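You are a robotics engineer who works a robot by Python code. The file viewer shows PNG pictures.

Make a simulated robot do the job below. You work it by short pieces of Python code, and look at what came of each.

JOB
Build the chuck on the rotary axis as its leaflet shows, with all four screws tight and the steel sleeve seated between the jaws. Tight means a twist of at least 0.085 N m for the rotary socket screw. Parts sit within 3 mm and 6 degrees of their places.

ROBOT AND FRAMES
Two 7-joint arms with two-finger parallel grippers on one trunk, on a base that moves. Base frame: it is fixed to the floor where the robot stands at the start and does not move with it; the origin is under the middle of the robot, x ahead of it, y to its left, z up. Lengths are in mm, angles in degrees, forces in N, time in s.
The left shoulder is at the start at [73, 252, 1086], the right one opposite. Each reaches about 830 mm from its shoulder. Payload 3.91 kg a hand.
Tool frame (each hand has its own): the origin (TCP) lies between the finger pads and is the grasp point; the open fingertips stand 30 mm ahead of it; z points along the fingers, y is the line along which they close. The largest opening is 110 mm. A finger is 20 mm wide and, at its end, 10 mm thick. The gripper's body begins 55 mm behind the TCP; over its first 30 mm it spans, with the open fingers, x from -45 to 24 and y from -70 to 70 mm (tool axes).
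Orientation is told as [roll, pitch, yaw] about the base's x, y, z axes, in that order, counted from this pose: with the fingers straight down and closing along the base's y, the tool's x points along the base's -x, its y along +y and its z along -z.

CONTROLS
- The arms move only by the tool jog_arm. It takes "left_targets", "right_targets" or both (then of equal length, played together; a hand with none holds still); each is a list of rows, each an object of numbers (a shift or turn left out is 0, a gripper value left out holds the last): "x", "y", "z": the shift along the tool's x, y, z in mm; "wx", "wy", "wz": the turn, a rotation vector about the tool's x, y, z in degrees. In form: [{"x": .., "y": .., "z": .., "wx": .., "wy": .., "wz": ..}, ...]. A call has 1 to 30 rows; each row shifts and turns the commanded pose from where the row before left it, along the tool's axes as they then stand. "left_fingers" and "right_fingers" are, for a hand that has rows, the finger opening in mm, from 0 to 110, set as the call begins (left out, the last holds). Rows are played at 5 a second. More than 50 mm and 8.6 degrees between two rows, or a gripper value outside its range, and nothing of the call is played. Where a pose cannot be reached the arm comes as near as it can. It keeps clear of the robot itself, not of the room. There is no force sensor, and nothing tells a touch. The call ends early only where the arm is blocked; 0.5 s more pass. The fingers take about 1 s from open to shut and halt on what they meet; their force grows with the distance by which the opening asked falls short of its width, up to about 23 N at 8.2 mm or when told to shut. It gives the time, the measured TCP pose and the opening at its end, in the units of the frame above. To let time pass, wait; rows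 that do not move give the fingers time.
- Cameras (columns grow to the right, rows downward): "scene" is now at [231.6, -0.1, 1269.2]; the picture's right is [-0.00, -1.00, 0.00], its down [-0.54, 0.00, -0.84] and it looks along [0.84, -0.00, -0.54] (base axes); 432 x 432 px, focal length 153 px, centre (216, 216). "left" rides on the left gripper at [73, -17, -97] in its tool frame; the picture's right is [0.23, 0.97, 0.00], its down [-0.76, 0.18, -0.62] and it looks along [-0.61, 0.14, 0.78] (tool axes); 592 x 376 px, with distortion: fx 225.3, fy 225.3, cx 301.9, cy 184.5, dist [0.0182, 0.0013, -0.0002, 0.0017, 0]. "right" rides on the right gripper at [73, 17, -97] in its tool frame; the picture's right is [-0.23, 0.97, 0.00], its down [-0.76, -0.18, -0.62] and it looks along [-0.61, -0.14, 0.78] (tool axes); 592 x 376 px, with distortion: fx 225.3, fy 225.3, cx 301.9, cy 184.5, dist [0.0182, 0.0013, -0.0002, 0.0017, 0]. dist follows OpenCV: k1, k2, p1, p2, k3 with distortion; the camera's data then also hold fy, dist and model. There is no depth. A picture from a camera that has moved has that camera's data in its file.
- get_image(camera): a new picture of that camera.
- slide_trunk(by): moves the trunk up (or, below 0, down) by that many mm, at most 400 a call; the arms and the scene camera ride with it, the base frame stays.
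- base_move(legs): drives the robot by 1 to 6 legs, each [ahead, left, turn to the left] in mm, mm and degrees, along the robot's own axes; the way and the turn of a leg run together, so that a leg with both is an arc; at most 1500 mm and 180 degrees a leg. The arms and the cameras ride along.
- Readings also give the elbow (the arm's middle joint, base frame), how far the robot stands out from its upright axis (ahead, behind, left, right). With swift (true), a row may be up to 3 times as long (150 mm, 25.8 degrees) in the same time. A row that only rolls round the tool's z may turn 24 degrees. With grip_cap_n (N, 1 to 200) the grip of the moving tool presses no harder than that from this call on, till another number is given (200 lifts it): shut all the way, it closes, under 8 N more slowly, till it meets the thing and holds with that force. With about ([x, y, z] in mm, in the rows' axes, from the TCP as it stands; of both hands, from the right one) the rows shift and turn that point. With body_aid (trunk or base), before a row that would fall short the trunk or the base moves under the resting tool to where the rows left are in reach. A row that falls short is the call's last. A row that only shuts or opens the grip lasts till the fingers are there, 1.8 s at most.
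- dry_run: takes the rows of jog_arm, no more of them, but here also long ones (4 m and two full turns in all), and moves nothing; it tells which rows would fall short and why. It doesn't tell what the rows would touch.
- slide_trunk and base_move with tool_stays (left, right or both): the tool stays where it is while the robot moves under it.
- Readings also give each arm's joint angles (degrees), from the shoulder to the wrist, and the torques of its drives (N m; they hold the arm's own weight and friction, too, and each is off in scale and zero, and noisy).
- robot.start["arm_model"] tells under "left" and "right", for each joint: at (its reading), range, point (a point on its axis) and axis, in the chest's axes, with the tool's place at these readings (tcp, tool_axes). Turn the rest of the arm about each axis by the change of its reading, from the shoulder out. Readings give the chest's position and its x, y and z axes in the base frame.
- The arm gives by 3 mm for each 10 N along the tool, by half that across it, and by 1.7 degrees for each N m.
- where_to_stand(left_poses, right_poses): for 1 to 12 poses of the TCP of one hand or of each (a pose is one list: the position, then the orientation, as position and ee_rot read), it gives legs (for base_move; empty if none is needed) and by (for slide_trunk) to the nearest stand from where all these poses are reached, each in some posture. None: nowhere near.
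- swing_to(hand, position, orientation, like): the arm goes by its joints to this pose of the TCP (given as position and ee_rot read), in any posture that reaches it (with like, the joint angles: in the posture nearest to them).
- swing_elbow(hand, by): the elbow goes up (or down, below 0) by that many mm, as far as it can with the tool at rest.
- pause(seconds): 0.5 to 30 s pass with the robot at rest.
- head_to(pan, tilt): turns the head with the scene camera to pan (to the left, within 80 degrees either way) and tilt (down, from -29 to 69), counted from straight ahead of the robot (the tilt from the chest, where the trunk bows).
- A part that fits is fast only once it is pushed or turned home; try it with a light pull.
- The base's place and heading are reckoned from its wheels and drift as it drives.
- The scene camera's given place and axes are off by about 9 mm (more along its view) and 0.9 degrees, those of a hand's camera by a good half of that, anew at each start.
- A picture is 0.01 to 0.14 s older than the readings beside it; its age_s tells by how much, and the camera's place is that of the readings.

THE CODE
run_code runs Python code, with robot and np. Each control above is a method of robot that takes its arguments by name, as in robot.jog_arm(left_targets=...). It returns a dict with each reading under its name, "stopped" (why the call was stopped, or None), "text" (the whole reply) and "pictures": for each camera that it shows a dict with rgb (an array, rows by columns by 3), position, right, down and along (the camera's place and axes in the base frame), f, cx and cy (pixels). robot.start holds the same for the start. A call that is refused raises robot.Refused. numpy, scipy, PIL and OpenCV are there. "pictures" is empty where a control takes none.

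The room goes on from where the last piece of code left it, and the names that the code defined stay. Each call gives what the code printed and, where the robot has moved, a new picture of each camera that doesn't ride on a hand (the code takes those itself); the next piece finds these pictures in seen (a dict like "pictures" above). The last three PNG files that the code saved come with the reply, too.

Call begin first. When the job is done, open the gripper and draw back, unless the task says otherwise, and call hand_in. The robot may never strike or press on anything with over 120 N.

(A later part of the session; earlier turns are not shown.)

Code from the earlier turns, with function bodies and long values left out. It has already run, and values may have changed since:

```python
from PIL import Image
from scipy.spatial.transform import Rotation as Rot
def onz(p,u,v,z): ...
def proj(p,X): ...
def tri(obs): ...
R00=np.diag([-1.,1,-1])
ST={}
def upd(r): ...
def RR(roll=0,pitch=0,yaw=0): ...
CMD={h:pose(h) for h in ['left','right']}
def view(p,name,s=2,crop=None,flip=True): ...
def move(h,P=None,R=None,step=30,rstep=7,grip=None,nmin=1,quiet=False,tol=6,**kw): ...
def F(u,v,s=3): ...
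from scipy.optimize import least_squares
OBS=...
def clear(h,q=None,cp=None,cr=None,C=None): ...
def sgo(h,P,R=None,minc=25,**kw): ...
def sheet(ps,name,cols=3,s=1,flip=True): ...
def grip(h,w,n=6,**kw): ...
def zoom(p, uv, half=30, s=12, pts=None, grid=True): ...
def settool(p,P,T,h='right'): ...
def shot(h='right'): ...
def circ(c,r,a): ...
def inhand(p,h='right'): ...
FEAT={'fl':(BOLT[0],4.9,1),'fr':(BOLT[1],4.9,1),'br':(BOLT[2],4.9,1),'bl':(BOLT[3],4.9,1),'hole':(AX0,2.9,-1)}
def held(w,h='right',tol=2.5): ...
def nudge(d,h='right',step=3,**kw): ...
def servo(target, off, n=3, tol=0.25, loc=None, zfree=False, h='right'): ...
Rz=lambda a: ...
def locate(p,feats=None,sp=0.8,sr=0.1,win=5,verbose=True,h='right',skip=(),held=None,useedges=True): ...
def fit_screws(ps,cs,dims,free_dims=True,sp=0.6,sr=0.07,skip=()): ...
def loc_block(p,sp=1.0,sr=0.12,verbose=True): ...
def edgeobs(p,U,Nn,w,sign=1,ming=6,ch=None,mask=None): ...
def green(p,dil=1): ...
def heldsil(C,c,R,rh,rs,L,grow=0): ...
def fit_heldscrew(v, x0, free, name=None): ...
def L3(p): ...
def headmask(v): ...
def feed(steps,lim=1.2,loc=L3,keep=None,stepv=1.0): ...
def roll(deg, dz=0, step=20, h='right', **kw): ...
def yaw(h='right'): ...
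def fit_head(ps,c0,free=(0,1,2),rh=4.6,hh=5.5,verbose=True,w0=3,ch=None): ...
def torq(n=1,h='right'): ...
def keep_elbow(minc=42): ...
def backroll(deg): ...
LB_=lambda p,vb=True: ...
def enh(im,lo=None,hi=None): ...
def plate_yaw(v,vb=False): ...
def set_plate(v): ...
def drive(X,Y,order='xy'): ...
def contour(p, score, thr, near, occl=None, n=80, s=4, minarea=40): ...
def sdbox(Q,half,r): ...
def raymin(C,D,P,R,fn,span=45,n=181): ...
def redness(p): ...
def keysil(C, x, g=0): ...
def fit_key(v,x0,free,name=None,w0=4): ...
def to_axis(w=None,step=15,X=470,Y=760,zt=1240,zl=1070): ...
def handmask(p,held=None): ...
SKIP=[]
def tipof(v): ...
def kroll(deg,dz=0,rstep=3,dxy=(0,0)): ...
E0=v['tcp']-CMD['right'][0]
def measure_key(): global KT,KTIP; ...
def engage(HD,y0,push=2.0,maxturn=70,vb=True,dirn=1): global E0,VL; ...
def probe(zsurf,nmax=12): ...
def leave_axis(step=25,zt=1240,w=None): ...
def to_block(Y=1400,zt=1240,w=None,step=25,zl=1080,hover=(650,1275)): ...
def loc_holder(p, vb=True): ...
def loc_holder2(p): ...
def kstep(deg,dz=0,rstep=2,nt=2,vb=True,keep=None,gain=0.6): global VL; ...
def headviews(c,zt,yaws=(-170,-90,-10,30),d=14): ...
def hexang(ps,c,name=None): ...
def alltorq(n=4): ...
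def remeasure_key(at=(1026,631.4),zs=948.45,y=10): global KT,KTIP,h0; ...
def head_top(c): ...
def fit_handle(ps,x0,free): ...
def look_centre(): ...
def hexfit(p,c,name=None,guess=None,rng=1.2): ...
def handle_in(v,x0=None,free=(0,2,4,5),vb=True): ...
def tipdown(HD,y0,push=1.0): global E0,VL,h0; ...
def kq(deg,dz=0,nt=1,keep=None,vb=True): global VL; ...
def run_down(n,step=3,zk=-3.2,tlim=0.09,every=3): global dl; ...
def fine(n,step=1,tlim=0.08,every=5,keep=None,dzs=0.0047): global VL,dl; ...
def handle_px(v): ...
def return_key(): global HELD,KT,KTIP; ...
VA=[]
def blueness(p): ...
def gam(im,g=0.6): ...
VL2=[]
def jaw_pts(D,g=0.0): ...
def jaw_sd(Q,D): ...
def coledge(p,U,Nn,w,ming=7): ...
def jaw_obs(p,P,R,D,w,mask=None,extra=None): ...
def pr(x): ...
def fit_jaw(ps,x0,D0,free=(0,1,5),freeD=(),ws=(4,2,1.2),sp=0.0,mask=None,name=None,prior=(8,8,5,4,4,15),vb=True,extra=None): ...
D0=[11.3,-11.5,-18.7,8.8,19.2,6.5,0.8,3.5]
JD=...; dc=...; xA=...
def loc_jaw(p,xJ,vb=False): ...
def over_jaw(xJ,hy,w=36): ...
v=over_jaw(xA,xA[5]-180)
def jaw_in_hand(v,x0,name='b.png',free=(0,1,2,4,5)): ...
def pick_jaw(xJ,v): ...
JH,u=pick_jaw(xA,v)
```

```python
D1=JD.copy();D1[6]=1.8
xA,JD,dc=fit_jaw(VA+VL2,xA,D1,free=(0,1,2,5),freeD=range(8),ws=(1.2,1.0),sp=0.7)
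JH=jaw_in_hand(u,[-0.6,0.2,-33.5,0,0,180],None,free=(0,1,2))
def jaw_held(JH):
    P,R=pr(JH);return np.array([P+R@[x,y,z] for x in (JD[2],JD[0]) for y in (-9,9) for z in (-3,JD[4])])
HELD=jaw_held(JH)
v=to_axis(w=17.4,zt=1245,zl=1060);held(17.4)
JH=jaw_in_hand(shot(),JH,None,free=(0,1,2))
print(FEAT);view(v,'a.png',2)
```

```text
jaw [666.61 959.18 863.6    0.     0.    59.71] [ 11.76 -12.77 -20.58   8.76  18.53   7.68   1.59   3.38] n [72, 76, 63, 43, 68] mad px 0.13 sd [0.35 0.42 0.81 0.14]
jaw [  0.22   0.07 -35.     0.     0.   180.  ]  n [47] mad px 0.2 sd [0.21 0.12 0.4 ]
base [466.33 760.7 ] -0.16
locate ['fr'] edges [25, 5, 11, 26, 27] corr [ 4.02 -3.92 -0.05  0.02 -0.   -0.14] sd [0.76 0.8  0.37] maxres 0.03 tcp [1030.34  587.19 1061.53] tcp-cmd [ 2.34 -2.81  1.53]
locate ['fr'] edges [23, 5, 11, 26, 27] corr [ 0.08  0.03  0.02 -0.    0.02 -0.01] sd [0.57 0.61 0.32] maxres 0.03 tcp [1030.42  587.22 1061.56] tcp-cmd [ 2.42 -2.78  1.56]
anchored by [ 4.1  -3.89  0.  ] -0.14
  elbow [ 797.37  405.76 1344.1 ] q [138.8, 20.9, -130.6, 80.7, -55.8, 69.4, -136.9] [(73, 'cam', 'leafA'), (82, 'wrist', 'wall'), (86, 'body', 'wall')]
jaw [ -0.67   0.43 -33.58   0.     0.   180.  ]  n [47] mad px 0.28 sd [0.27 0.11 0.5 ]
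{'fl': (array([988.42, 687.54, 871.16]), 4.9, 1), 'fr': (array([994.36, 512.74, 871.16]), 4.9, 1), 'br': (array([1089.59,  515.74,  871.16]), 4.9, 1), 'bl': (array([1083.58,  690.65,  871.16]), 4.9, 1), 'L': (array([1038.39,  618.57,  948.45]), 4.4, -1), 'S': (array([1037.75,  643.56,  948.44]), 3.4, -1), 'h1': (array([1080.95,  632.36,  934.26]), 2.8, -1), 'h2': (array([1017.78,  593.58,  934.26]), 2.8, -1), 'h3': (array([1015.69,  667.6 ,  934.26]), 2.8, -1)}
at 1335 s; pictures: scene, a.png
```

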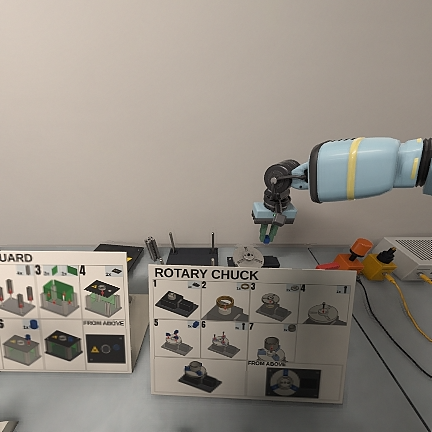

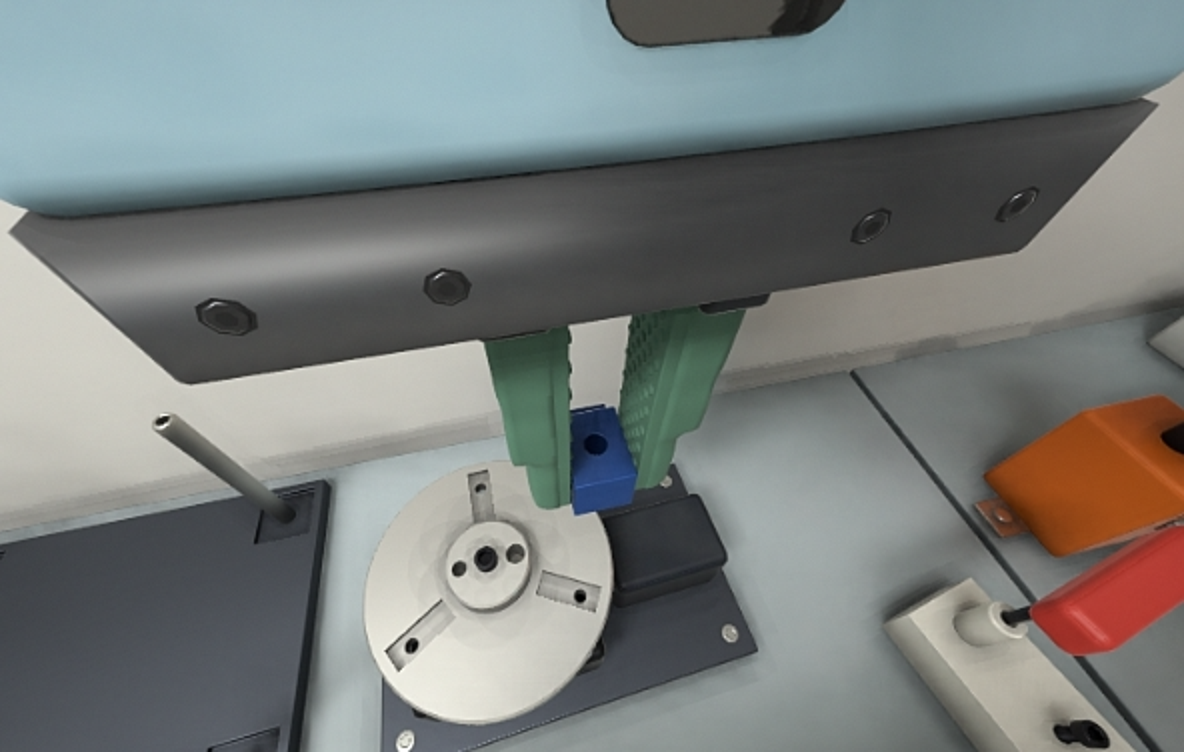

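```python
JH=jaw_in_hand(shot(),[-0.5,0.3,-34,0,0,180],None,free=(0,1))
VP=[]
for P,y in (([1060,610,1015],0),([1062,660,1015],10),([1050,600,1015],-45),([1010,612,1015],-90),([1020,625,1015],-58)):
    sgo('right',P,RR(0,0,y),quiet=True,step=15,minc=15);keep_elbow();held(17.4);VP.append(locate(shot(),sp=1.5,sr=0.12,win=4))
sheet(VP,'a.png',3)
```

```text
jaw [ -0.46   0.37 -34.     0.     0.   180.  ]  n [47] mad px 0.26 sd [0.06 0.07]
locate ['fr', 'br', 'L', 'S', 'h2', 'h3'] edges [10, 8, 11, 22, 25] corr [-1.19  0.02  0.35  0.11 -0.07  0.06] sd [0.12 0.13 0.16] maxres 0.33 tcp [1059.49  611.38 1017.28] tcp-cmd [-0.51  1.38  2.28]
locate ['br', 'L', 'S', 'h2', 'h3'] edges [10, 17, 11, 26, 28] corr [-0.31 -0.22  0.8   0.03 -0.05  0.14] sd [0.12 0.1  0.16] maxres 0.3 tcp [1060.33  662.37 1016.69] tcp-cmd [-1.67  2.37  1.69]
locate ['fr', 'L', 'S', 'h1', 'h2'] edges [13, 3, 6] corr [-0.07  0.04  0.78  0.07 -0.03  0.11] sd [0.18 0.14 0.38] maxres 0.26 tcp [1048.69  600.4  1017.02] tcp-cmd [-1.31  0.4   2.02]
locate ['br', 'S', 'h1', 'h3'] edges [9, 5] corr [-1.12  0.42  0.64  0.03 -0.11  0.06] sd [0.23 0.13 0.34] maxres 0.19 tcp [1009.29  612.63 1017.65] tcp-cmd [-0.71  0.63  2.65]
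locate ['bl', 'S', 'h1', 'h3'] edges [15, 5, 9] corr [-0.18  0.71  0.71  0.06  0.    0.15] sd [0.18 0.19 0.36] maxres 0.17 tcp [1019.86  626.56 1016.21] tcp-cmd [-0.14  1.56  1.21]
at 1343 s; pictures: scene, a.png
```

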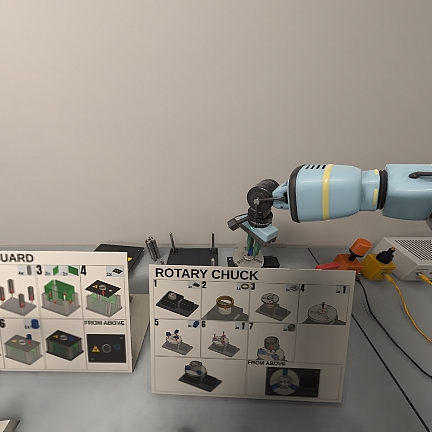

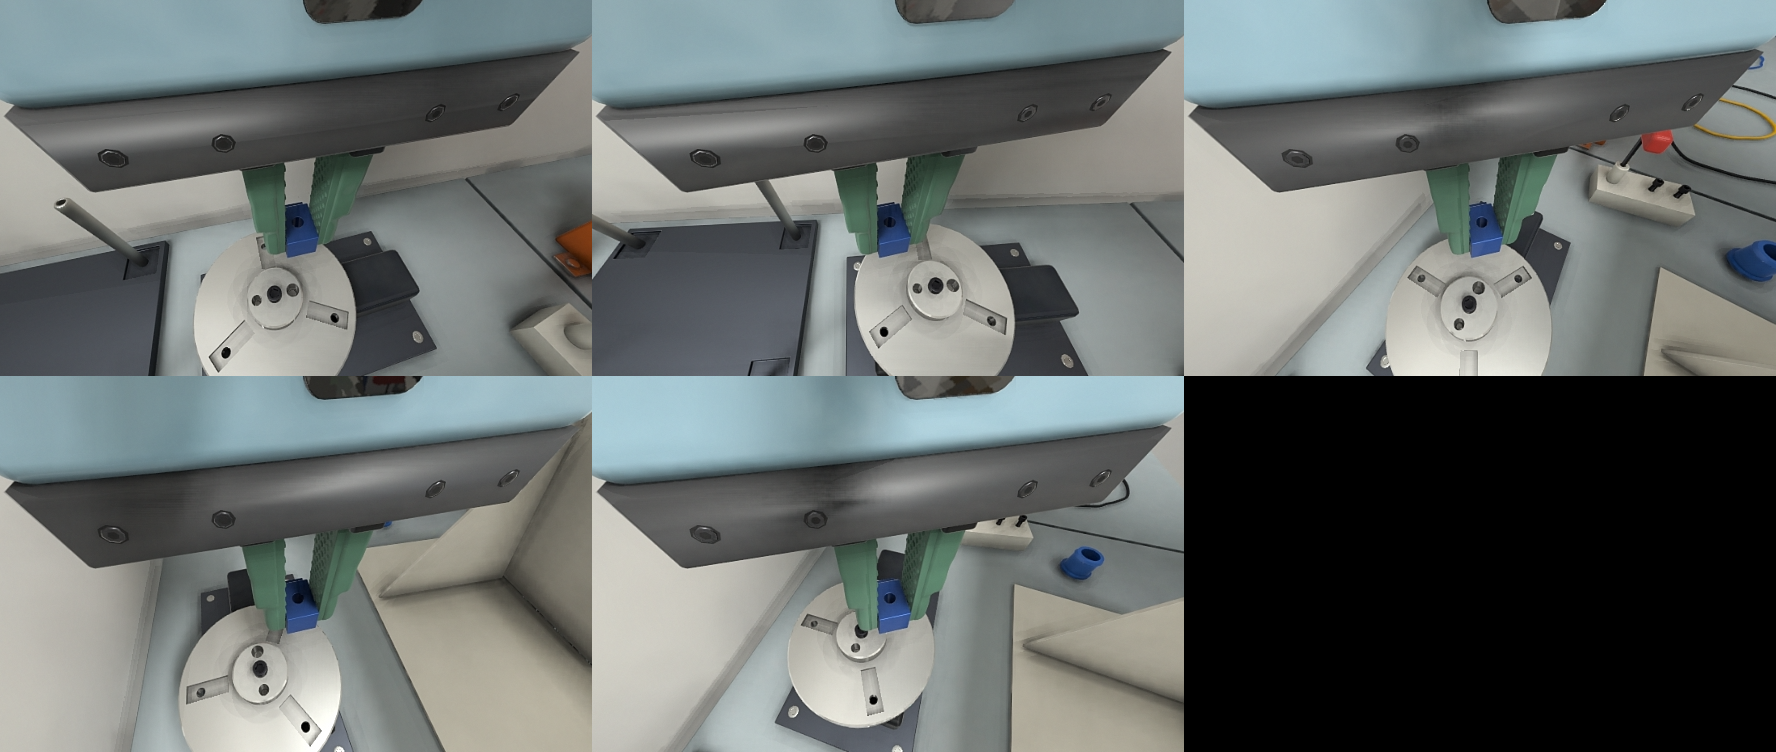

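```python
PC=np.mean([FEAT[k][0] for k in ('h1','h2','h3')],0);ZP=937.3
SLOT={k:(np.r_[FEAT[k][0][:2],ZP],np.degrees(np.arctan2(*(FEAT[k][0]-PC)[1::-1]))) for k in ('h1','h2','h3')};print(PC,SLOT)
def jawat(v): return v['tcp']+v['T']@R00@JH[:3]
def place_jaw(k,hy):
    global SKIP,E0
    T,a=SLOT[k];SKIP=list(set(SKIP)|{k});R=RR(0,0,hy)
    sgo('right',T+[0,0,30]-R@R00@JH[:3],R,quiet=True,step=10,minc=10);keep_elbow()
    v=servo(T+[0,0,12],JH[:3],2,loc=L3);dy=Rot.from_matrix(v['T']@R.T).as_rotvec(degrees=True);print('tilt/yaw err',dy)
    move('right',None,Rot.from_rotvec(-dy,degrees=True).as_matrix()@R,quiet=True)
    v=servo(T+[0,0,5],JH[:3],6,loc=L3,tol=0.25);E0=v['tcp']-CMD['right'][0]
    for i in range(8):
        e=T-jawat(v);nudge([*np.clip(0.5*e[:2],-0.3,0.3),-1.0],step=1);v=L3(shot());lag=v['tcp']-CMD['right'][0]-E0
        print('jaw',jawat(v)-T,'lag',lag,'sd',v['sd'][:3],ST['right_grip_width'],clear('right')[0])
        if lag[2]>1.3: break
    return v
v=place_jaw('h3',SLOT['h3'][1]-180);view(v,'a.png',3)
```

```text
[1038.14  631.18  934.26] {'h1': (array([1080.95,  632.36,  937.3 ]), np.float64(1.5783827723284334)), 'h2': (array([1017.78,  593.58,  937.3 ]), np.float64(-118.43534359861953)), 'h3': (array([1015.69,  667.6 ,  937.3 ]), np.float64(121.65334923273618))}
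   point [1014.99  668.92  970.34] error [  0.69  -1.32 -21.04]
   point [1014.61  667.59  948.91] error [1.08 0.01 0.39]
tilt/yaw err [ 0.07  0.15 -0.01]
   point [1014.61  667.58  948.88] error [ 1.08  0.02 -6.58]
   point [1015.84  667.58  942.61] error [-0.16  0.02 -0.31]
jaw [0.25 0.01 4.95] lag [0.17 0.03 0.64] sd [0.21 0.27 0.21] 17.4 (43, 'fore', 'leafA')
jaw [ 0.9  -0.05  4.8 ] lag [0.91 0.02 1.49] sd [0.21 0.25 0.21] 17.4 (43, 'fore', 'leafA')
at 1349 s; pictures: scene, a.png
```

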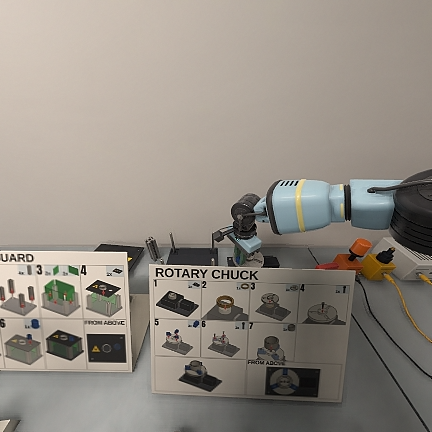

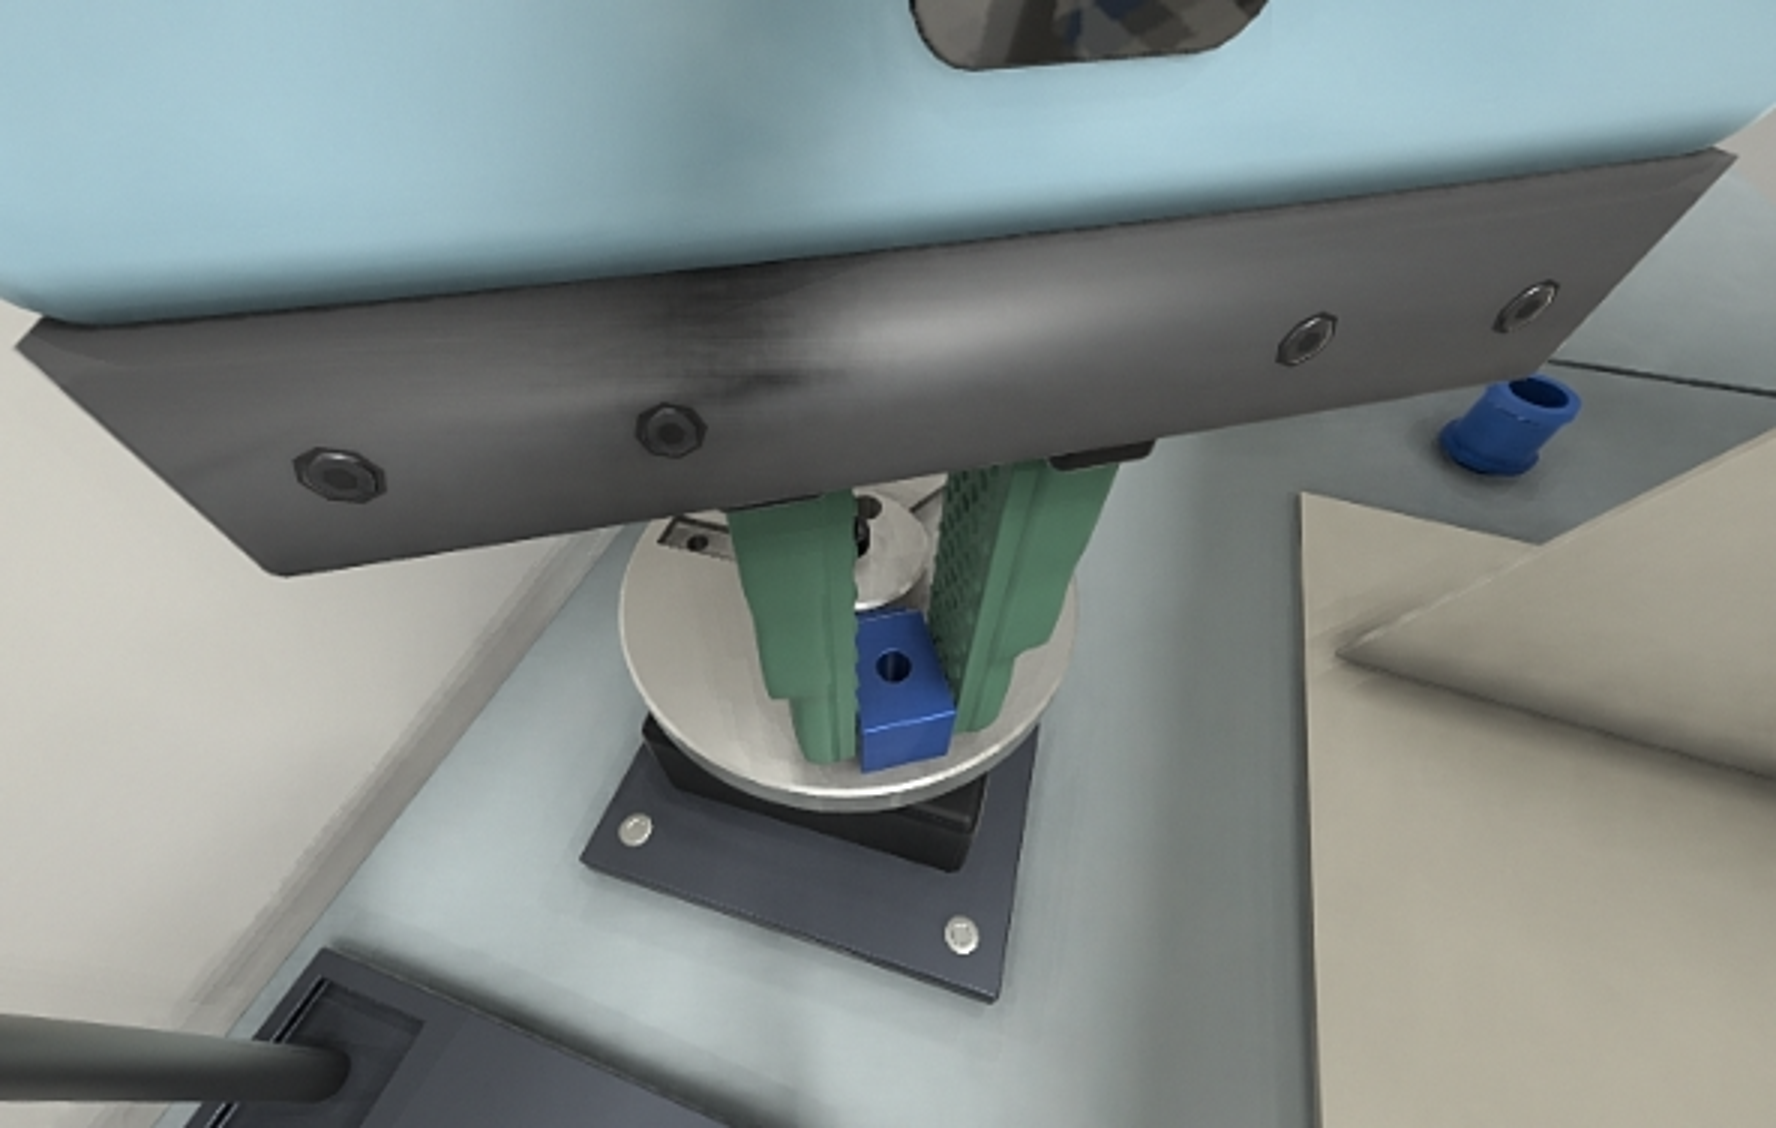

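```python
def feed_jaw(T,n=8,lim=2.3):
    v=L3(shot())
    for i in range(n):
        e=T-jawat(v);nudge([*np.clip(0.5*e[:2],-0.3,0.3),-0.9],step=1);v=L3(shot());lag=v['tcp']-CMD['right'][0]-E0
        print('jaw',jawat(v)-T,'lag',lag,ST['right_grip_width'],clear('right')[0])
        if lag[2]>lim: break
    return v
v=feed_jaw(SLOT['h3'][0]);view(v,'a.png',3)
```

```text
jaw [ 0.81 -0.14  4.7 ] lag [ 1.06 -0.11  2.29] 17.4 (43, 'fore', 'leafA')
jaw [0.89 0.   4.82] lag [1.44 0.02 3.31] 17.4 (43, 'fore', 'leafA')
at 1349 s; pictures: scene, a.png
```

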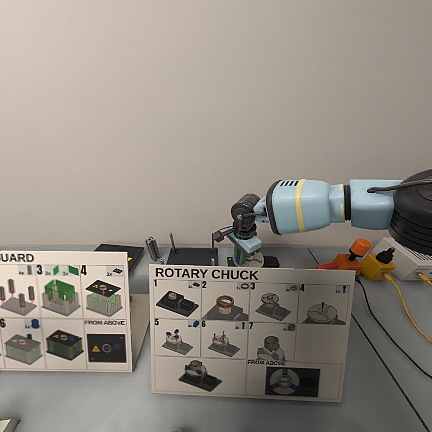

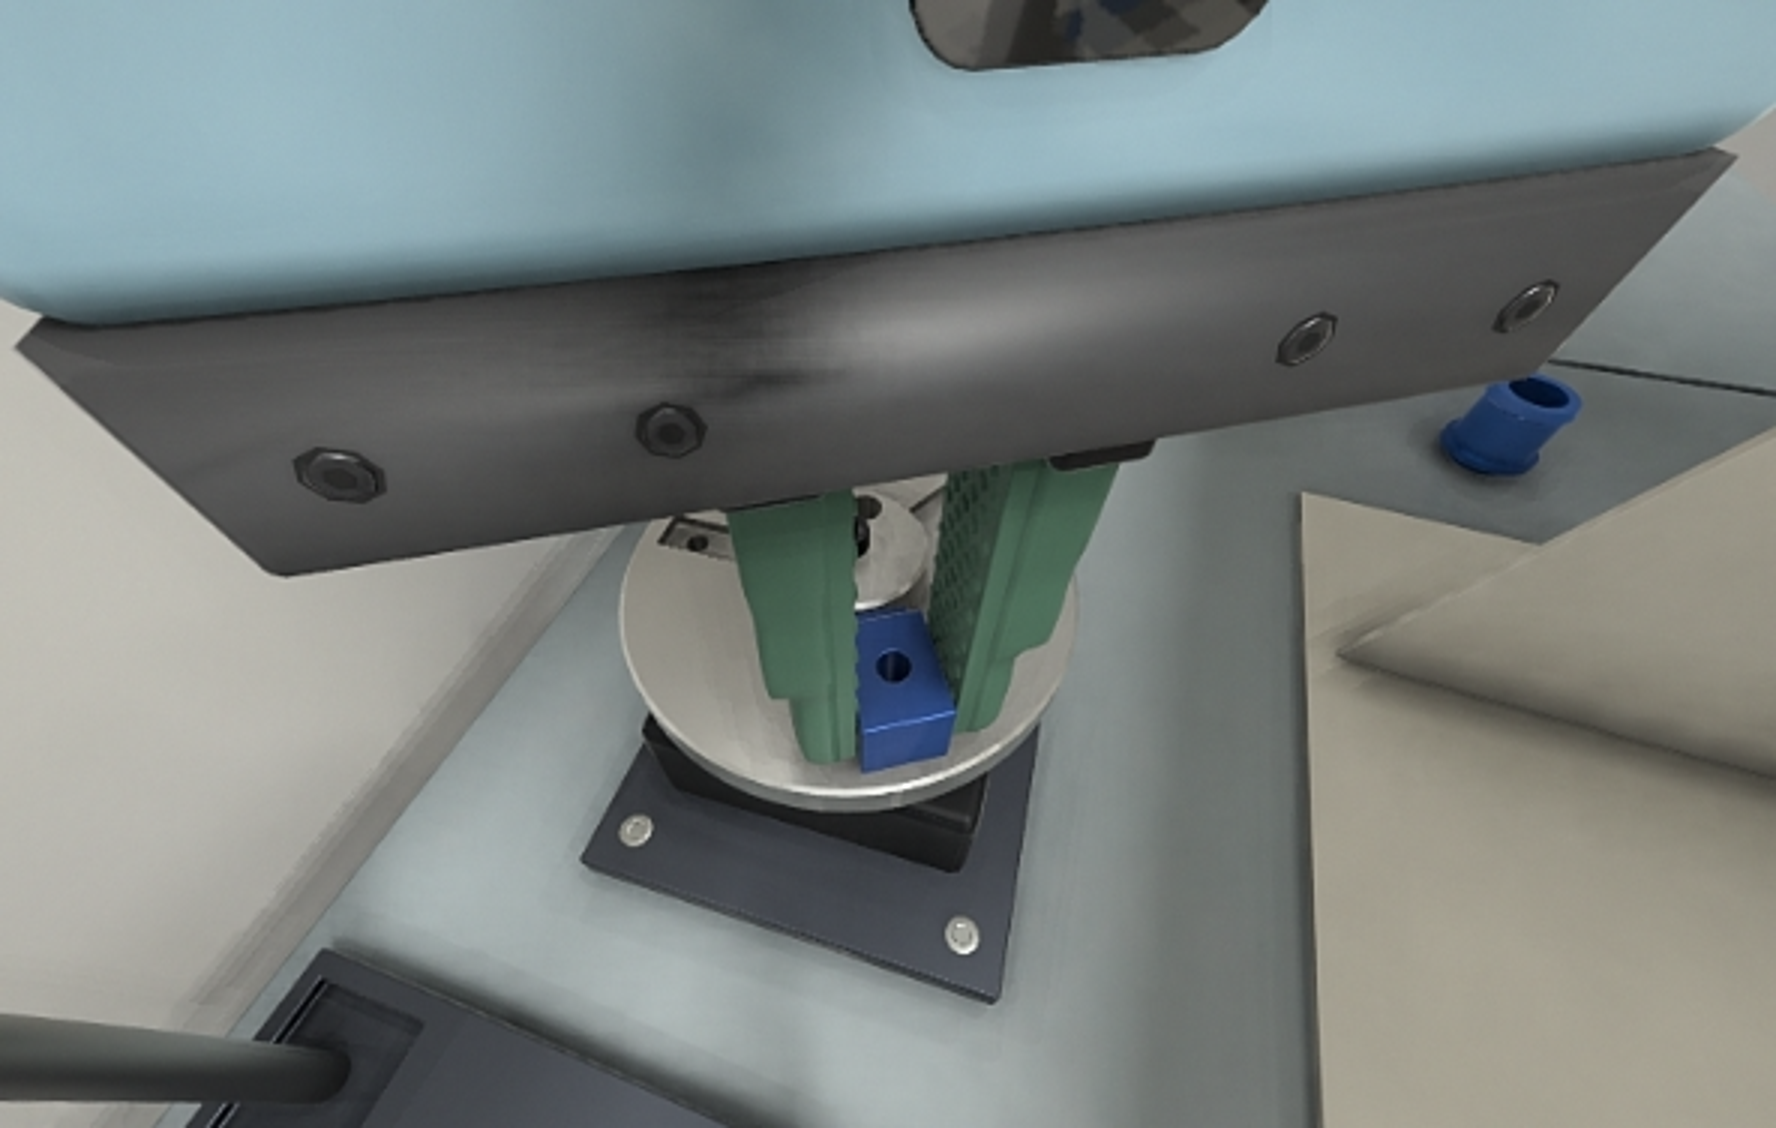

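```python
zc=ZP+3.0-v['tcp'][2];print(zc)
JH=jaw_in_hand(v,[0.4,0.3,zc,0,0,180],'b.png',free=(0,1));print(jawat(v)-SLOT['h3'][0])
print(jaw_in_hand(v,JH,None,free=(0,1,2,4,5)))
T=SLOT['h3'][0];nudge([0,0,6],step=2)
v=servo(T+[0,0,4.5],JH[:3],7,loc=L3,tol=0.25);E0=v['tcp']-CMD['right'][0];v=feed_jaw(T,9)
```

```text
-35.815942273292876
jaw [  0.57  -0.21 -35.82   0.     0.   180.  ]  n [43] mad px 0.23 sd [0.06 0.06]
[ 0.94 -1.18  3.  ]
jaw [ -0.25   0.39 -32.95   0.     1.99 181.15]  n [44] mad px 0.24 sd [0.25 0.14 0.44 0.3  0.65]
[ -0.25   0.39 -32.95   0.     1.99 181.15]
   point [1015.66  666.15  942.7 ] error [ 0.03  1.45 -0.9 ]
   point [1016.04  667.26  941.9 ] error [-0.35  0.34 -0.1 ]
   point [1016.13  668.3   942.14] error [-0.44 -0.7  -0.34]
   point [1015.14  667.46  941.11] error [0.54 0.14 0.69]
   point [1015.87  667.56  941.85] error [-0.18  0.04 -0.05]
jaw [0.17 0.13 3.83] lag [0.13 0.18 0.17] 17.4 (45, 'fore', 'leafA')
jaw [ 0.3  -0.77  2.91] lag [ 0.34 -0.63  0.16] 17.4 (44, 'fore', 'leafA')
jaw [ 0.21 -0.81  2.85] lag [ 0.39 -0.97  0.99] 17.4 (44, 'fore', 'leafA')
jaw [-0.8   0.1   1.88] lag [-0.53 -0.35  0.92] 17.4 (43, 'fore', 'leafA')
jaw [ 0.24 -0.04  0.42] lag [ 0.21 -0.45  0.37] 17.4 (43, 'fore', 'leafA')
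jaw [-0.03  0.08  0.4 ] lag [ 0.06 -0.35  1.24] 17.4 (43, 'fore', 'leafA')
jaw [0.08 0.1  0.37] lag [ 0.16 -0.28  2.11] 17.4 (42, 'fore', 'leafA')
jaw [-0.19  0.4   0.27] lag [-0.1   0.09  2.91] 17.4 (42, 'fore', 'leafA')
at 1356 s; pictures: scene, b.png
```

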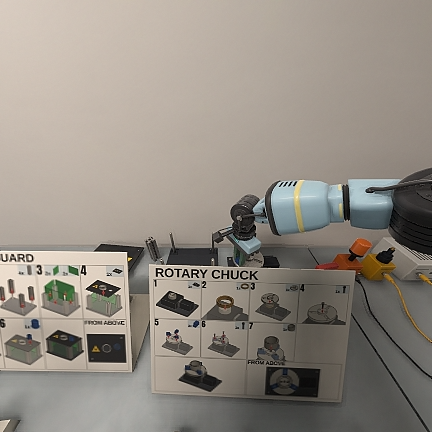

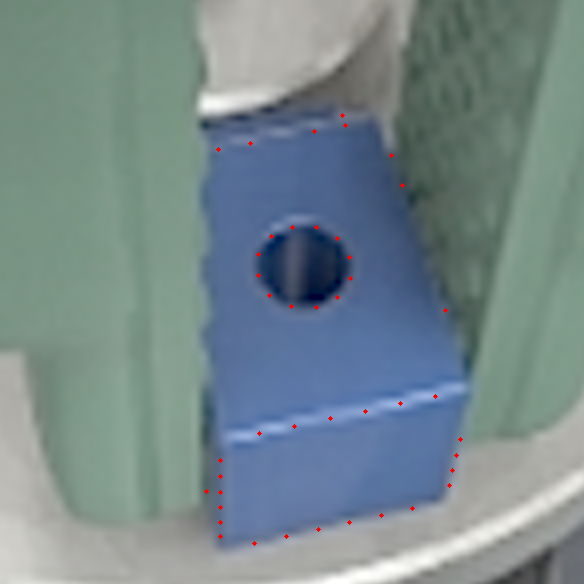

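```python
nudge([0,0,1.8],step=1);print(grip('right',30));HELD=None
v=L3(shot());VJ=[v];nudge([0,0,40],step=8);keep_elbow();VJ.append(L3(shot()))
for P,y in (([1062,655,1010],10),([1040,640,1010],-100)):
    sgo('right',P,RR(0,0,y),quiet=True,step=15,minc=15);keep_elbow();VJ.append(L3(shot()))
x3,_,dc=fit_jaw(VJ,[*SLOT['h3'][0],0,0,SLOT['h3'][1]],JD,free=range(6),sp=0.15,name='b.png');print(x3[:3]-SLOT['h3'][0],dc);view(VJ[2],'a.png',2)
```

```text
30.6
jaw [1015.56  668.54  938.2    -0.5    -0.07  121.5 ]  n [77, 73, 66, 69] mad px 0.19 sd [0.13 0.25 0.28 0.17 0.23 0.14]
[-0.13  0.94  0.9 ] [[ 0.08 -0.22  0.04]
 [-0.04 -0.1  -0.09]
 [ 0.6   0.3  -3.71]
 [-0.34  0.47  0.06]]
at 1366 s; pictures: scene, b.png, a.png
```

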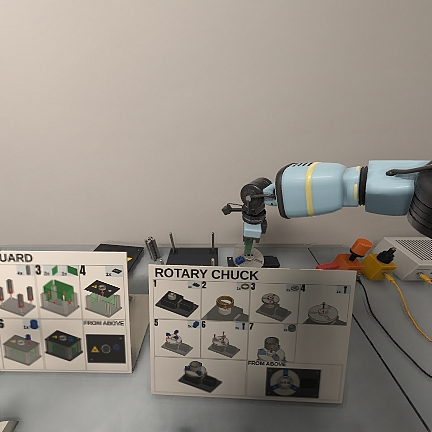

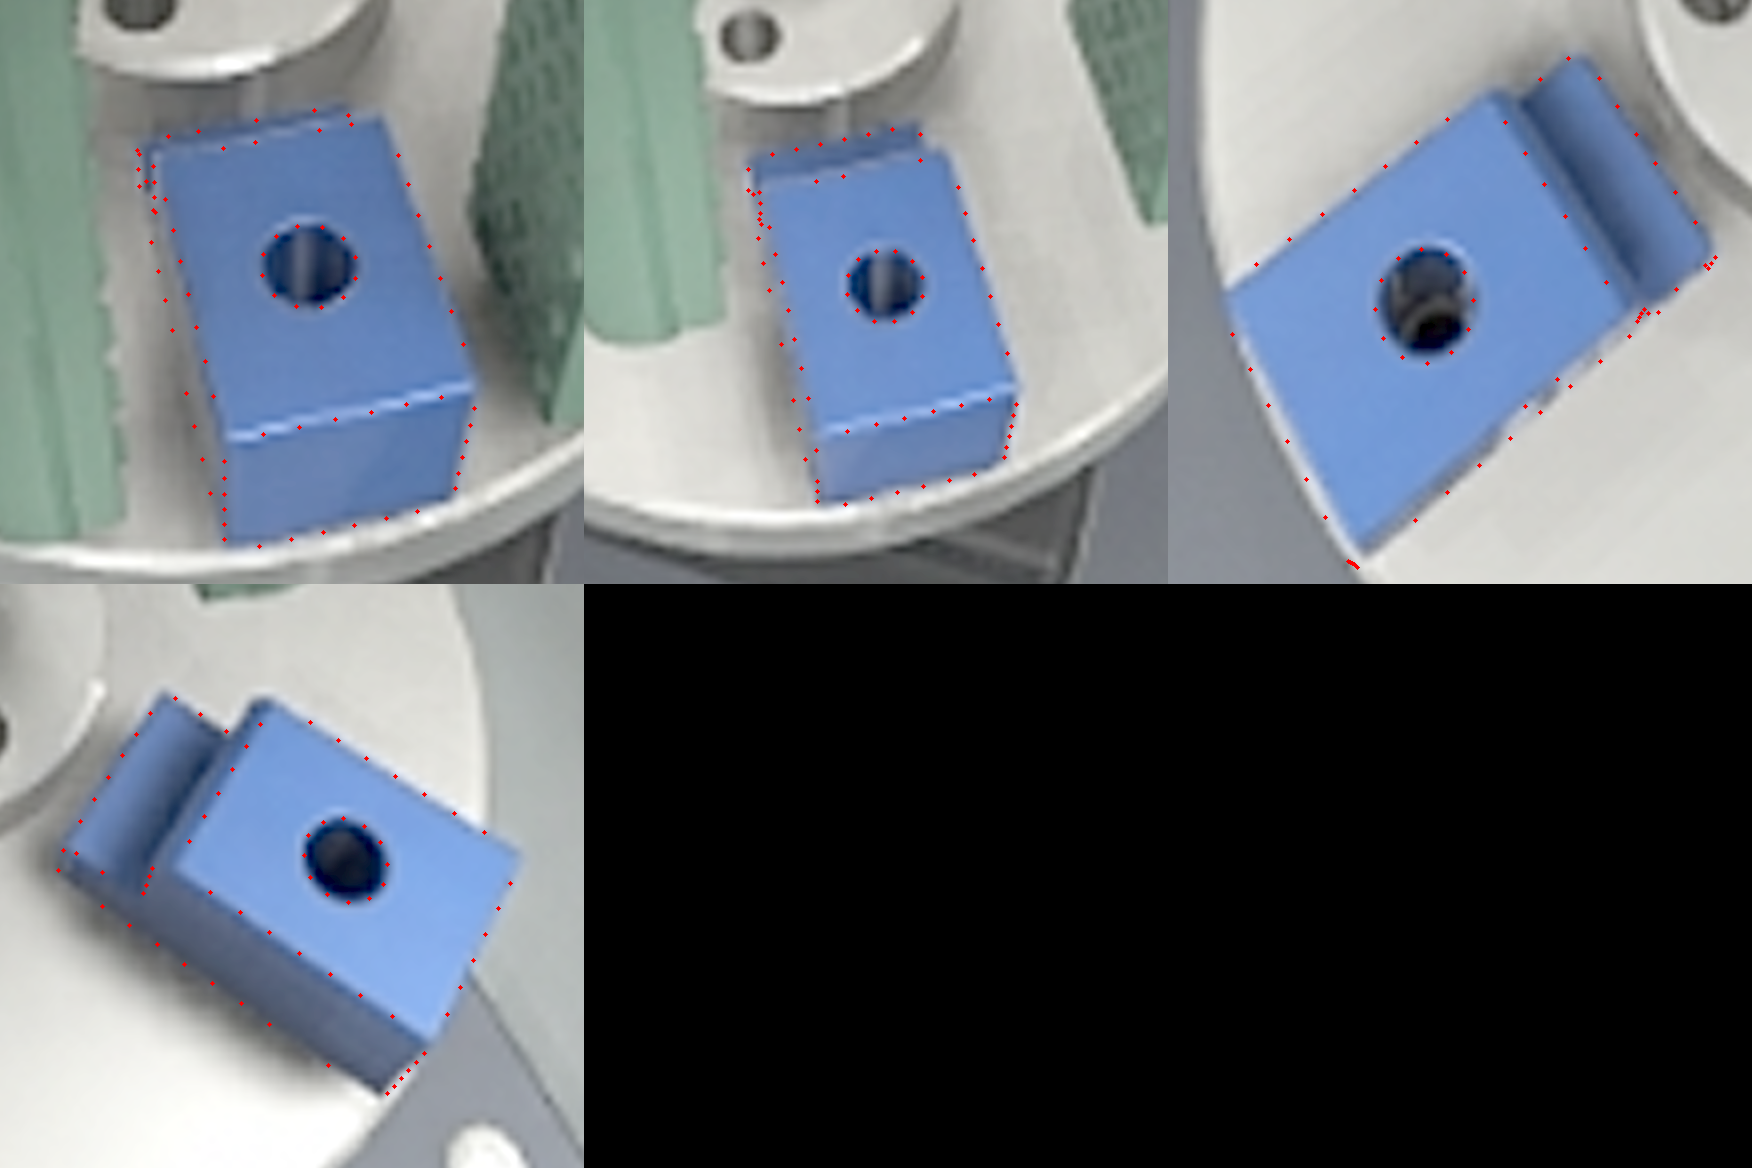

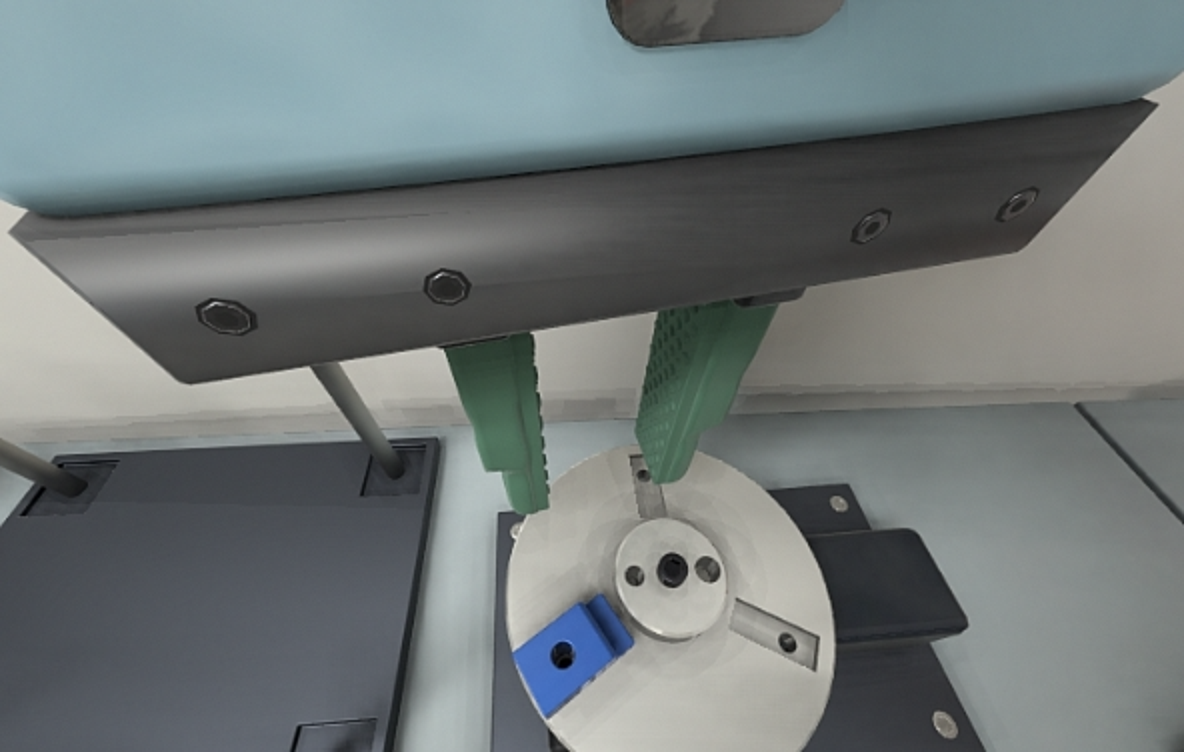

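```python
def hole_ellipse(p,c,r=3.4):
    a=np.radians(np.arange(0,360,12));c=np.array(c,float)
    for w in (2.5,1.2):
        U=proj(p,circ(c,r,a));Nn=proj(p,circ(c,r+0.1,a))-U;Nn/=np.linalg.norm(Nn,axis=1)[:,None];E,ok=edgeobs(p,U,Nn,w,1,4,ch=2)
        s=least_squares(lambda y:((proj(p,circ(np.r_[y[:2],c[2]],y[2],a))-E)*Nn).sum(1)[ok]/0.25,[c[0],c[1],r],loss='cauchy');c[:2]=s.x[:2];r=s.x[2]
    return c,r
def hole_top(ps,c0):
    ob=[]
    for p in ps:
        c,r=hole_ellipse(p,c0);ob.append((p,*proj(p,c)[0]));print('  ',c,round(r,2))
    X,e=tri(ob);print('hole top',X,np.round(e,2));return X
X3=hole_top(VJ,SLOT['h3'][0]+[0,0,19])
p=VJ[2];a=np.radians(np.arange(0,360,20))
Image.fromarray(gam(zoom(p,proj(p,X3)[0],14,24,np.r_[proj(p,circ(FEAT['h3'][0],2.8,a)),proj(p,circ(np.r_[X3[:2],934.3],3.4,a))],grid=False),0.45)).save('a.png')
```

```text
Traceback (most recent call last):
  File "code160", line 10, in hole_top
    c,r=hole_ellipse(p,c0);ob.append((p,*proj(p,c)[0]));print('  ',c,round(r,2))
        ~~~~~~~~~~~~^^^^^^
  File "code160", line 4, in hole_ellipse
    U=proj(p,circ(c,r,a));Nn=proj(p,circ(c,r+0.1,a))-U;Nn/=np.linalg.norm(Nn,axis=1)[:,None];E,ok=edgeobs(p,U,Nn,w,1,4,ch=2)
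                                                                                                  ~~~~~~~^^^^^^^^^^^^^^^^^^^
  File "code66", line 6, in edgeobs
    I=samp(p,Q,ch);G=ndi.gaussian_filter1d(I,4,axis=1,order=1)*10*sign
  File "code35", line 26, in samp
    g=p['rgb'].astype('f4');g=g.mean(2) if ch is None else g@np.array(ch,'f4')
                                                           ~^~~~~~~~~~~~~~~~~~
ValueError: matmul: Input operand 1 does not have enough dimensions (has 0, gufunc core with signature (n?,k),(k,m?)->(n?,m?) requires 1)
at 1366 s; pictures: none, as the robot has not moved
```

```python
def hole_ellipse(p,c,r=3.4):
    a=np.radians(np.arange(0,360,12));c=np.array(c,float)
    for w in (2.5,1.2):
        U=proj(p,circ(c,r,a));Nn=proj(p,circ(c,r+0.1,a))-U;Nn/=np.linalg.norm(Nn,axis=1)[:,None];E,ok=edgeobs(p,U,Nn,w,1,4,ch=[.25,.35,.4])
        s=least_squares(lambda y:((proj(p,circ(np.r_[y[:2],c[2]],y[2],a))-E)*Nn).sum(1)[ok]/0.25,[c[0],c[1],r],loss='cauchy');c[:2]=s.x[:2];r=s.x[2]
    return c,r
X3=hole_top(VJ,SLOT['h3'][0]+[0,0,19])
p=VJ[2];a=np.radians(np.arange(0,360,20))
Image.fromarray(gam(zoom(p,proj(p,X3)[0],14,24,np.r_[proj(p,circ(FEAT['h3'][0],2.8,a)),proj(p,circ(np.r_[X3[:2],934.3],3.4,a))],grid=False),0.45)).save('a.png')
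```

```text
[1015.48  668.33  956.3 ] 3.3
   [1015.53  668.19  956.3 ] 3.26
   [1015.61  668.09  956.3 ] 3.33
   [1015.69  667.95  956.3 ] 3.37
hole top [1015.58  668.02  955.92] [0.09 0.01 0.1  0.15]
at 1366 s; pictures: a.png
```

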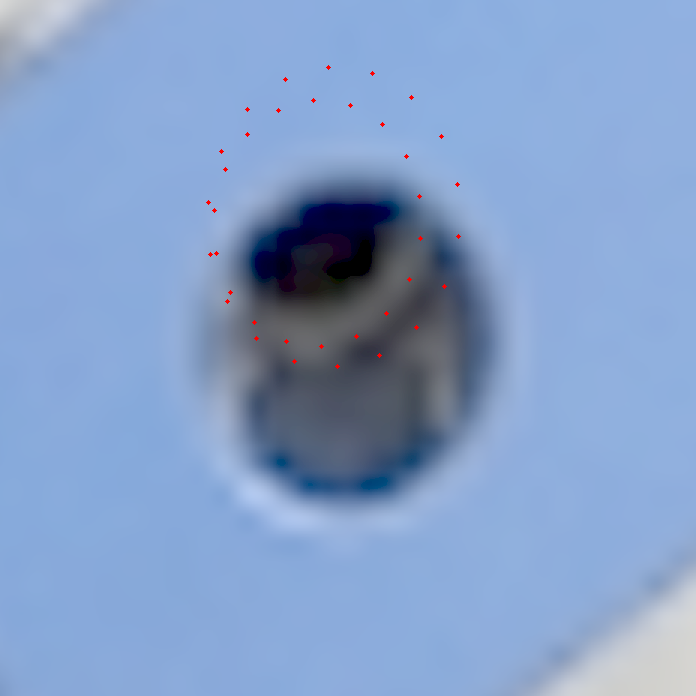

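```python
JH3=X3.copy()
FEAT0=dict(FEAT);FEAT.pop('h3');SKIP=[]
leave_axis(25,1240);drive(470,1140,'y')
sgo('right',[1020,990,1215],RR(0,0,-10),quiet=True);upd(robot.swing_elbow(hand='right',by=40));VC=[]
for P,y in (([1040,1000,1110],0),([1030,1060,1090],-60),([1020,1010,1090],-130)):
    sgo('right',P,RR(0,0,y),quiet=True);keep_elbow();VC.append(shot());print(clear('right')[:2])
sheet(VC,'a.png',2,s=1.6)
```

```text
base [ 479.4  1147.77] -0.6
[(67, 'cam', 'leafB'), (71, 'wrist', 'wall')]
[(48, 'body', 'leafB'), (51, 'body', 'wall')]
[(29, 'body', 'leafB'), (46, 'body', 'leafB')]
at 1384 s; pictures: scene, a.png
```

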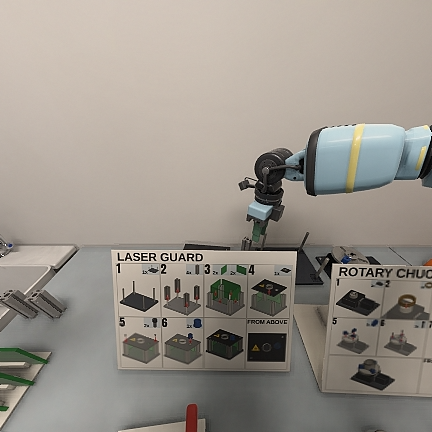

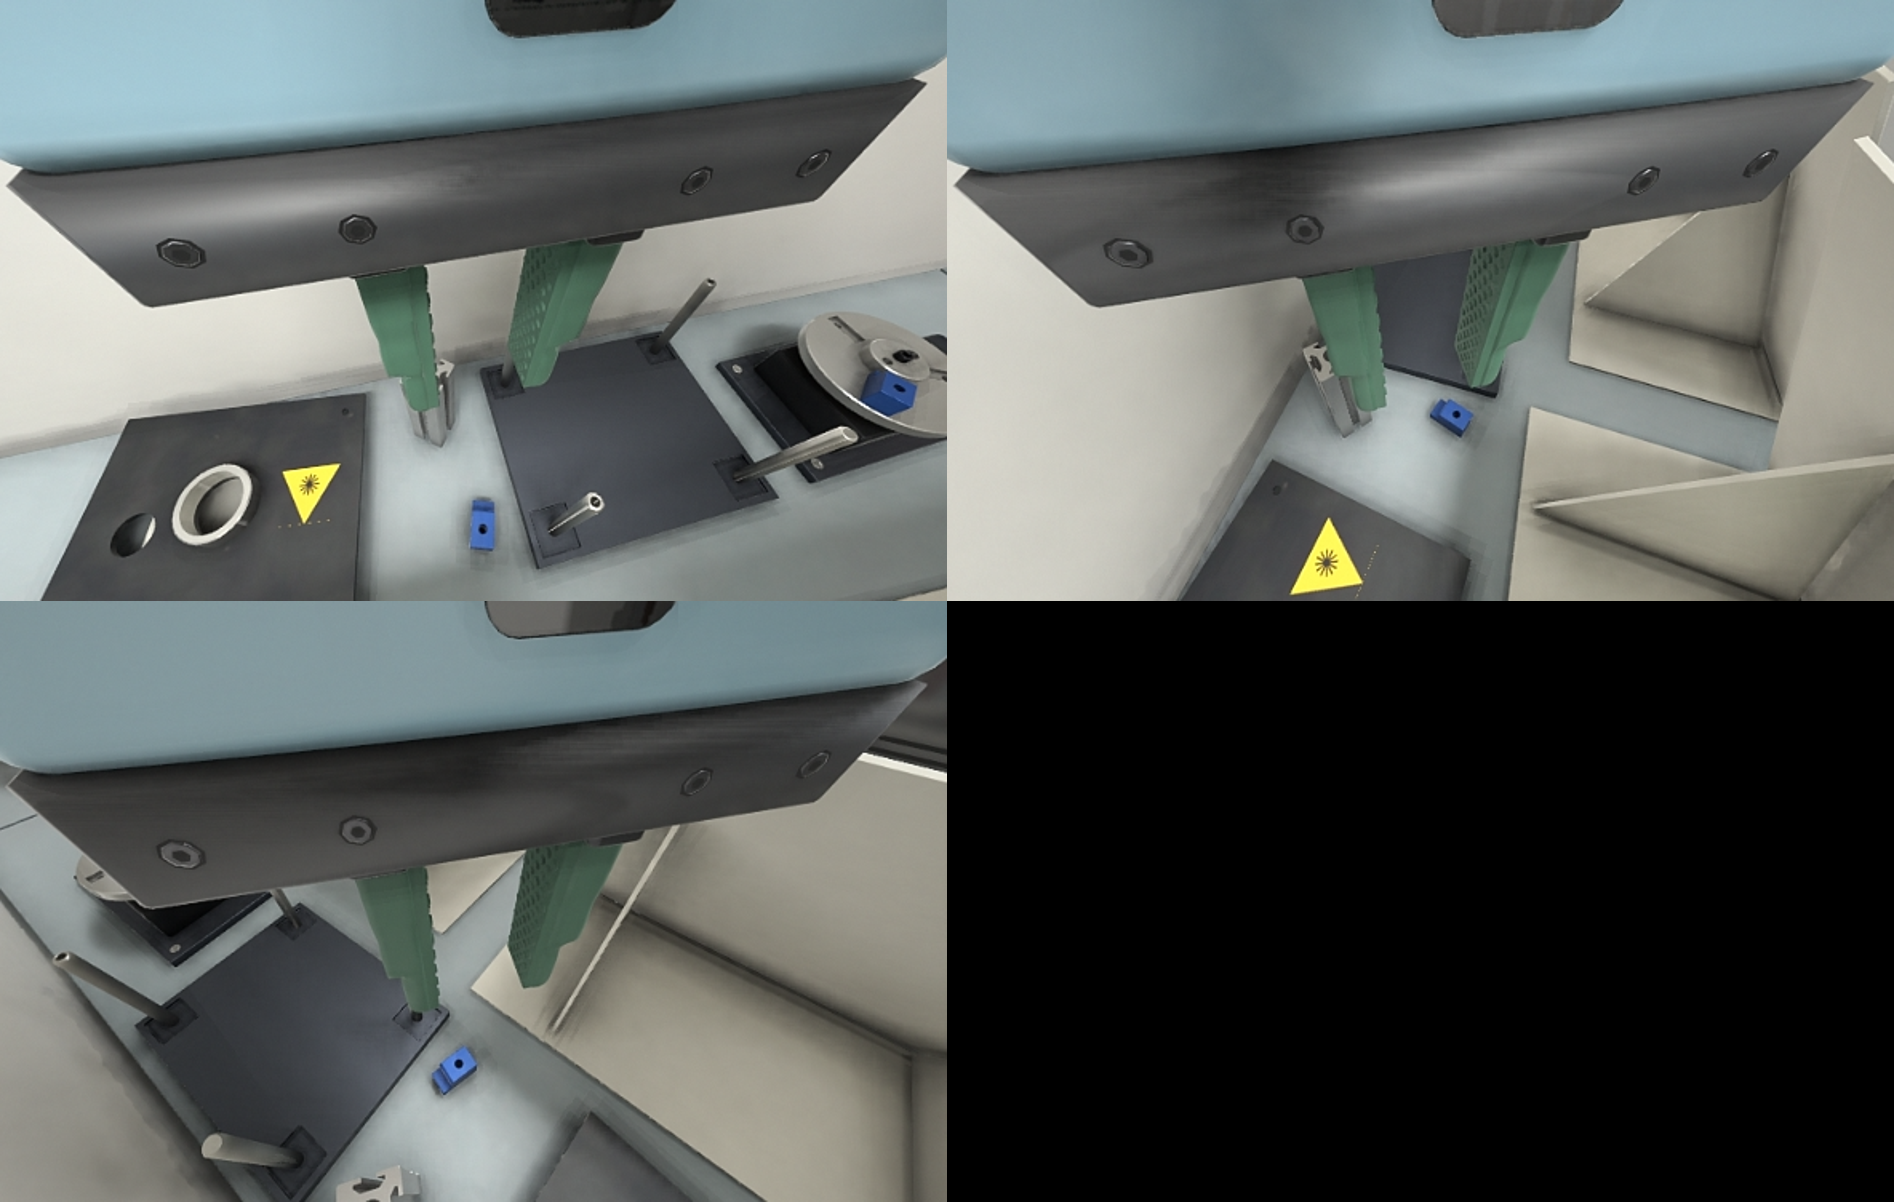

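```python
G=lambda u,v:F(u,v,1.6)
print('hole',tri([(VC[0],*G(483,529)),(VC[1],*G(509,414)),(VC[2],*G(459,462))]))
print('rod base',onz(VC[0],*G(553,532),868),onz(VC[2],*G(415,414),868))
for z in (975,985,995): print('rod top',onz(VC[0],*G(593,499),z), onz(VC[2],*G(215,544),z))
print('post top',tri([(VC[1],*G(375,358)),(VC[2],*G(380,590))]),'bottom',onz(VC[0],*G(441,447),861),onz(VC[1],*G(398,437),861),onz(VC[0],*G(414,432),861),onz(VC[0],*G(453,425),861))
print('rib foot',tri([(VC[1],*G(588,505)),(VC[2],*G(553,432))]),'rib top',tri([(VC[1],*G(946,460)),(VC[2],*G(680,225))]))
print('lid corners',[onz(VC[0],*G(*uv),875) for uv in ((367,394),(129,420),(356,598))],onz(VC[1],*G(522,558),875))
print('leaf base corner',onz(VC[1],*G(583,408),863),onz(VC[2],*G(471,388),863))
c=tri([(VC[0],*G(483,529)),(VC[1],*G(509,414)),(VC[2],*G(459,462))])[0]
xC,_,dc=fit_jaw(VC,[c[0],c[1],863.6,0,0,170],JD,free=(0,1,2,5),sp=0.7,ws=(3,2,1.2),name='b.png')
Q=OBS['leafB'];print(Q[(Q[:,1]<1100)&(Q[:,0]>900)].round()[::6])
```

```text
hole (array([1011.55,  995.03,  885.4 ]), [0.6943306487317159, 0.6845841010468648, 0.7648671280011081])
rod base [998.5  939.27 868.  ] [998.1  936.15 868.  ]
rod top [1002.08  936.76  975.  ] [1128.44  937.31  975.  ]
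rod top [1001.1   940.42  985.  ] [1125.86  942.33  985.  ]
rod top [1000.13  944.07  995.  ] [1123.28  947.34  995.  ]
post top (array([1099.33, 1019.71,  981.79]), [7.491949940326911, 7.49194994032705]) bottom [1085.21 1012.93  861.  ] [1101.64 1034.28  861.  ] [1104.72 1035.13  861.  ] [1102.62  997.69  861.  ]
rib foot (array([ 939.93, 1043.5 ,  874.25]), [1.0198969058226008, 1.0198969058225573]) rib top (array([ 882.27, 1045.47, 1063.51]), [1.7963774907513845, 1.7963774907514327])
lid corners [array([1146.78, 1073.32,  875.  ]), array([1172.12, 1283.44,  875.  ]), array([ 994.42, 1091.24,  875.  ])] [ 981.25 1090.11  875.  ]
leaf base corner [946.83 959.91 863.  ] [945.47 960.79 863.  ]
jaw [1011.75  994.69  864.6     0.      0.    161.75]  n [80, 79, 87] mad px 0.12 sd [0.52 0.48 0.98 0.25]
[[ 905.  966. 1124.]
 [ 906.  996. 1124.]
 [ 907. 1026. 1124.]
 [ 908. 1057. 1124.]
 [ 909. 1077. 1124.]
 [ 909. 1097. 1124.]]
at 1384 s; pictures: b.png
```

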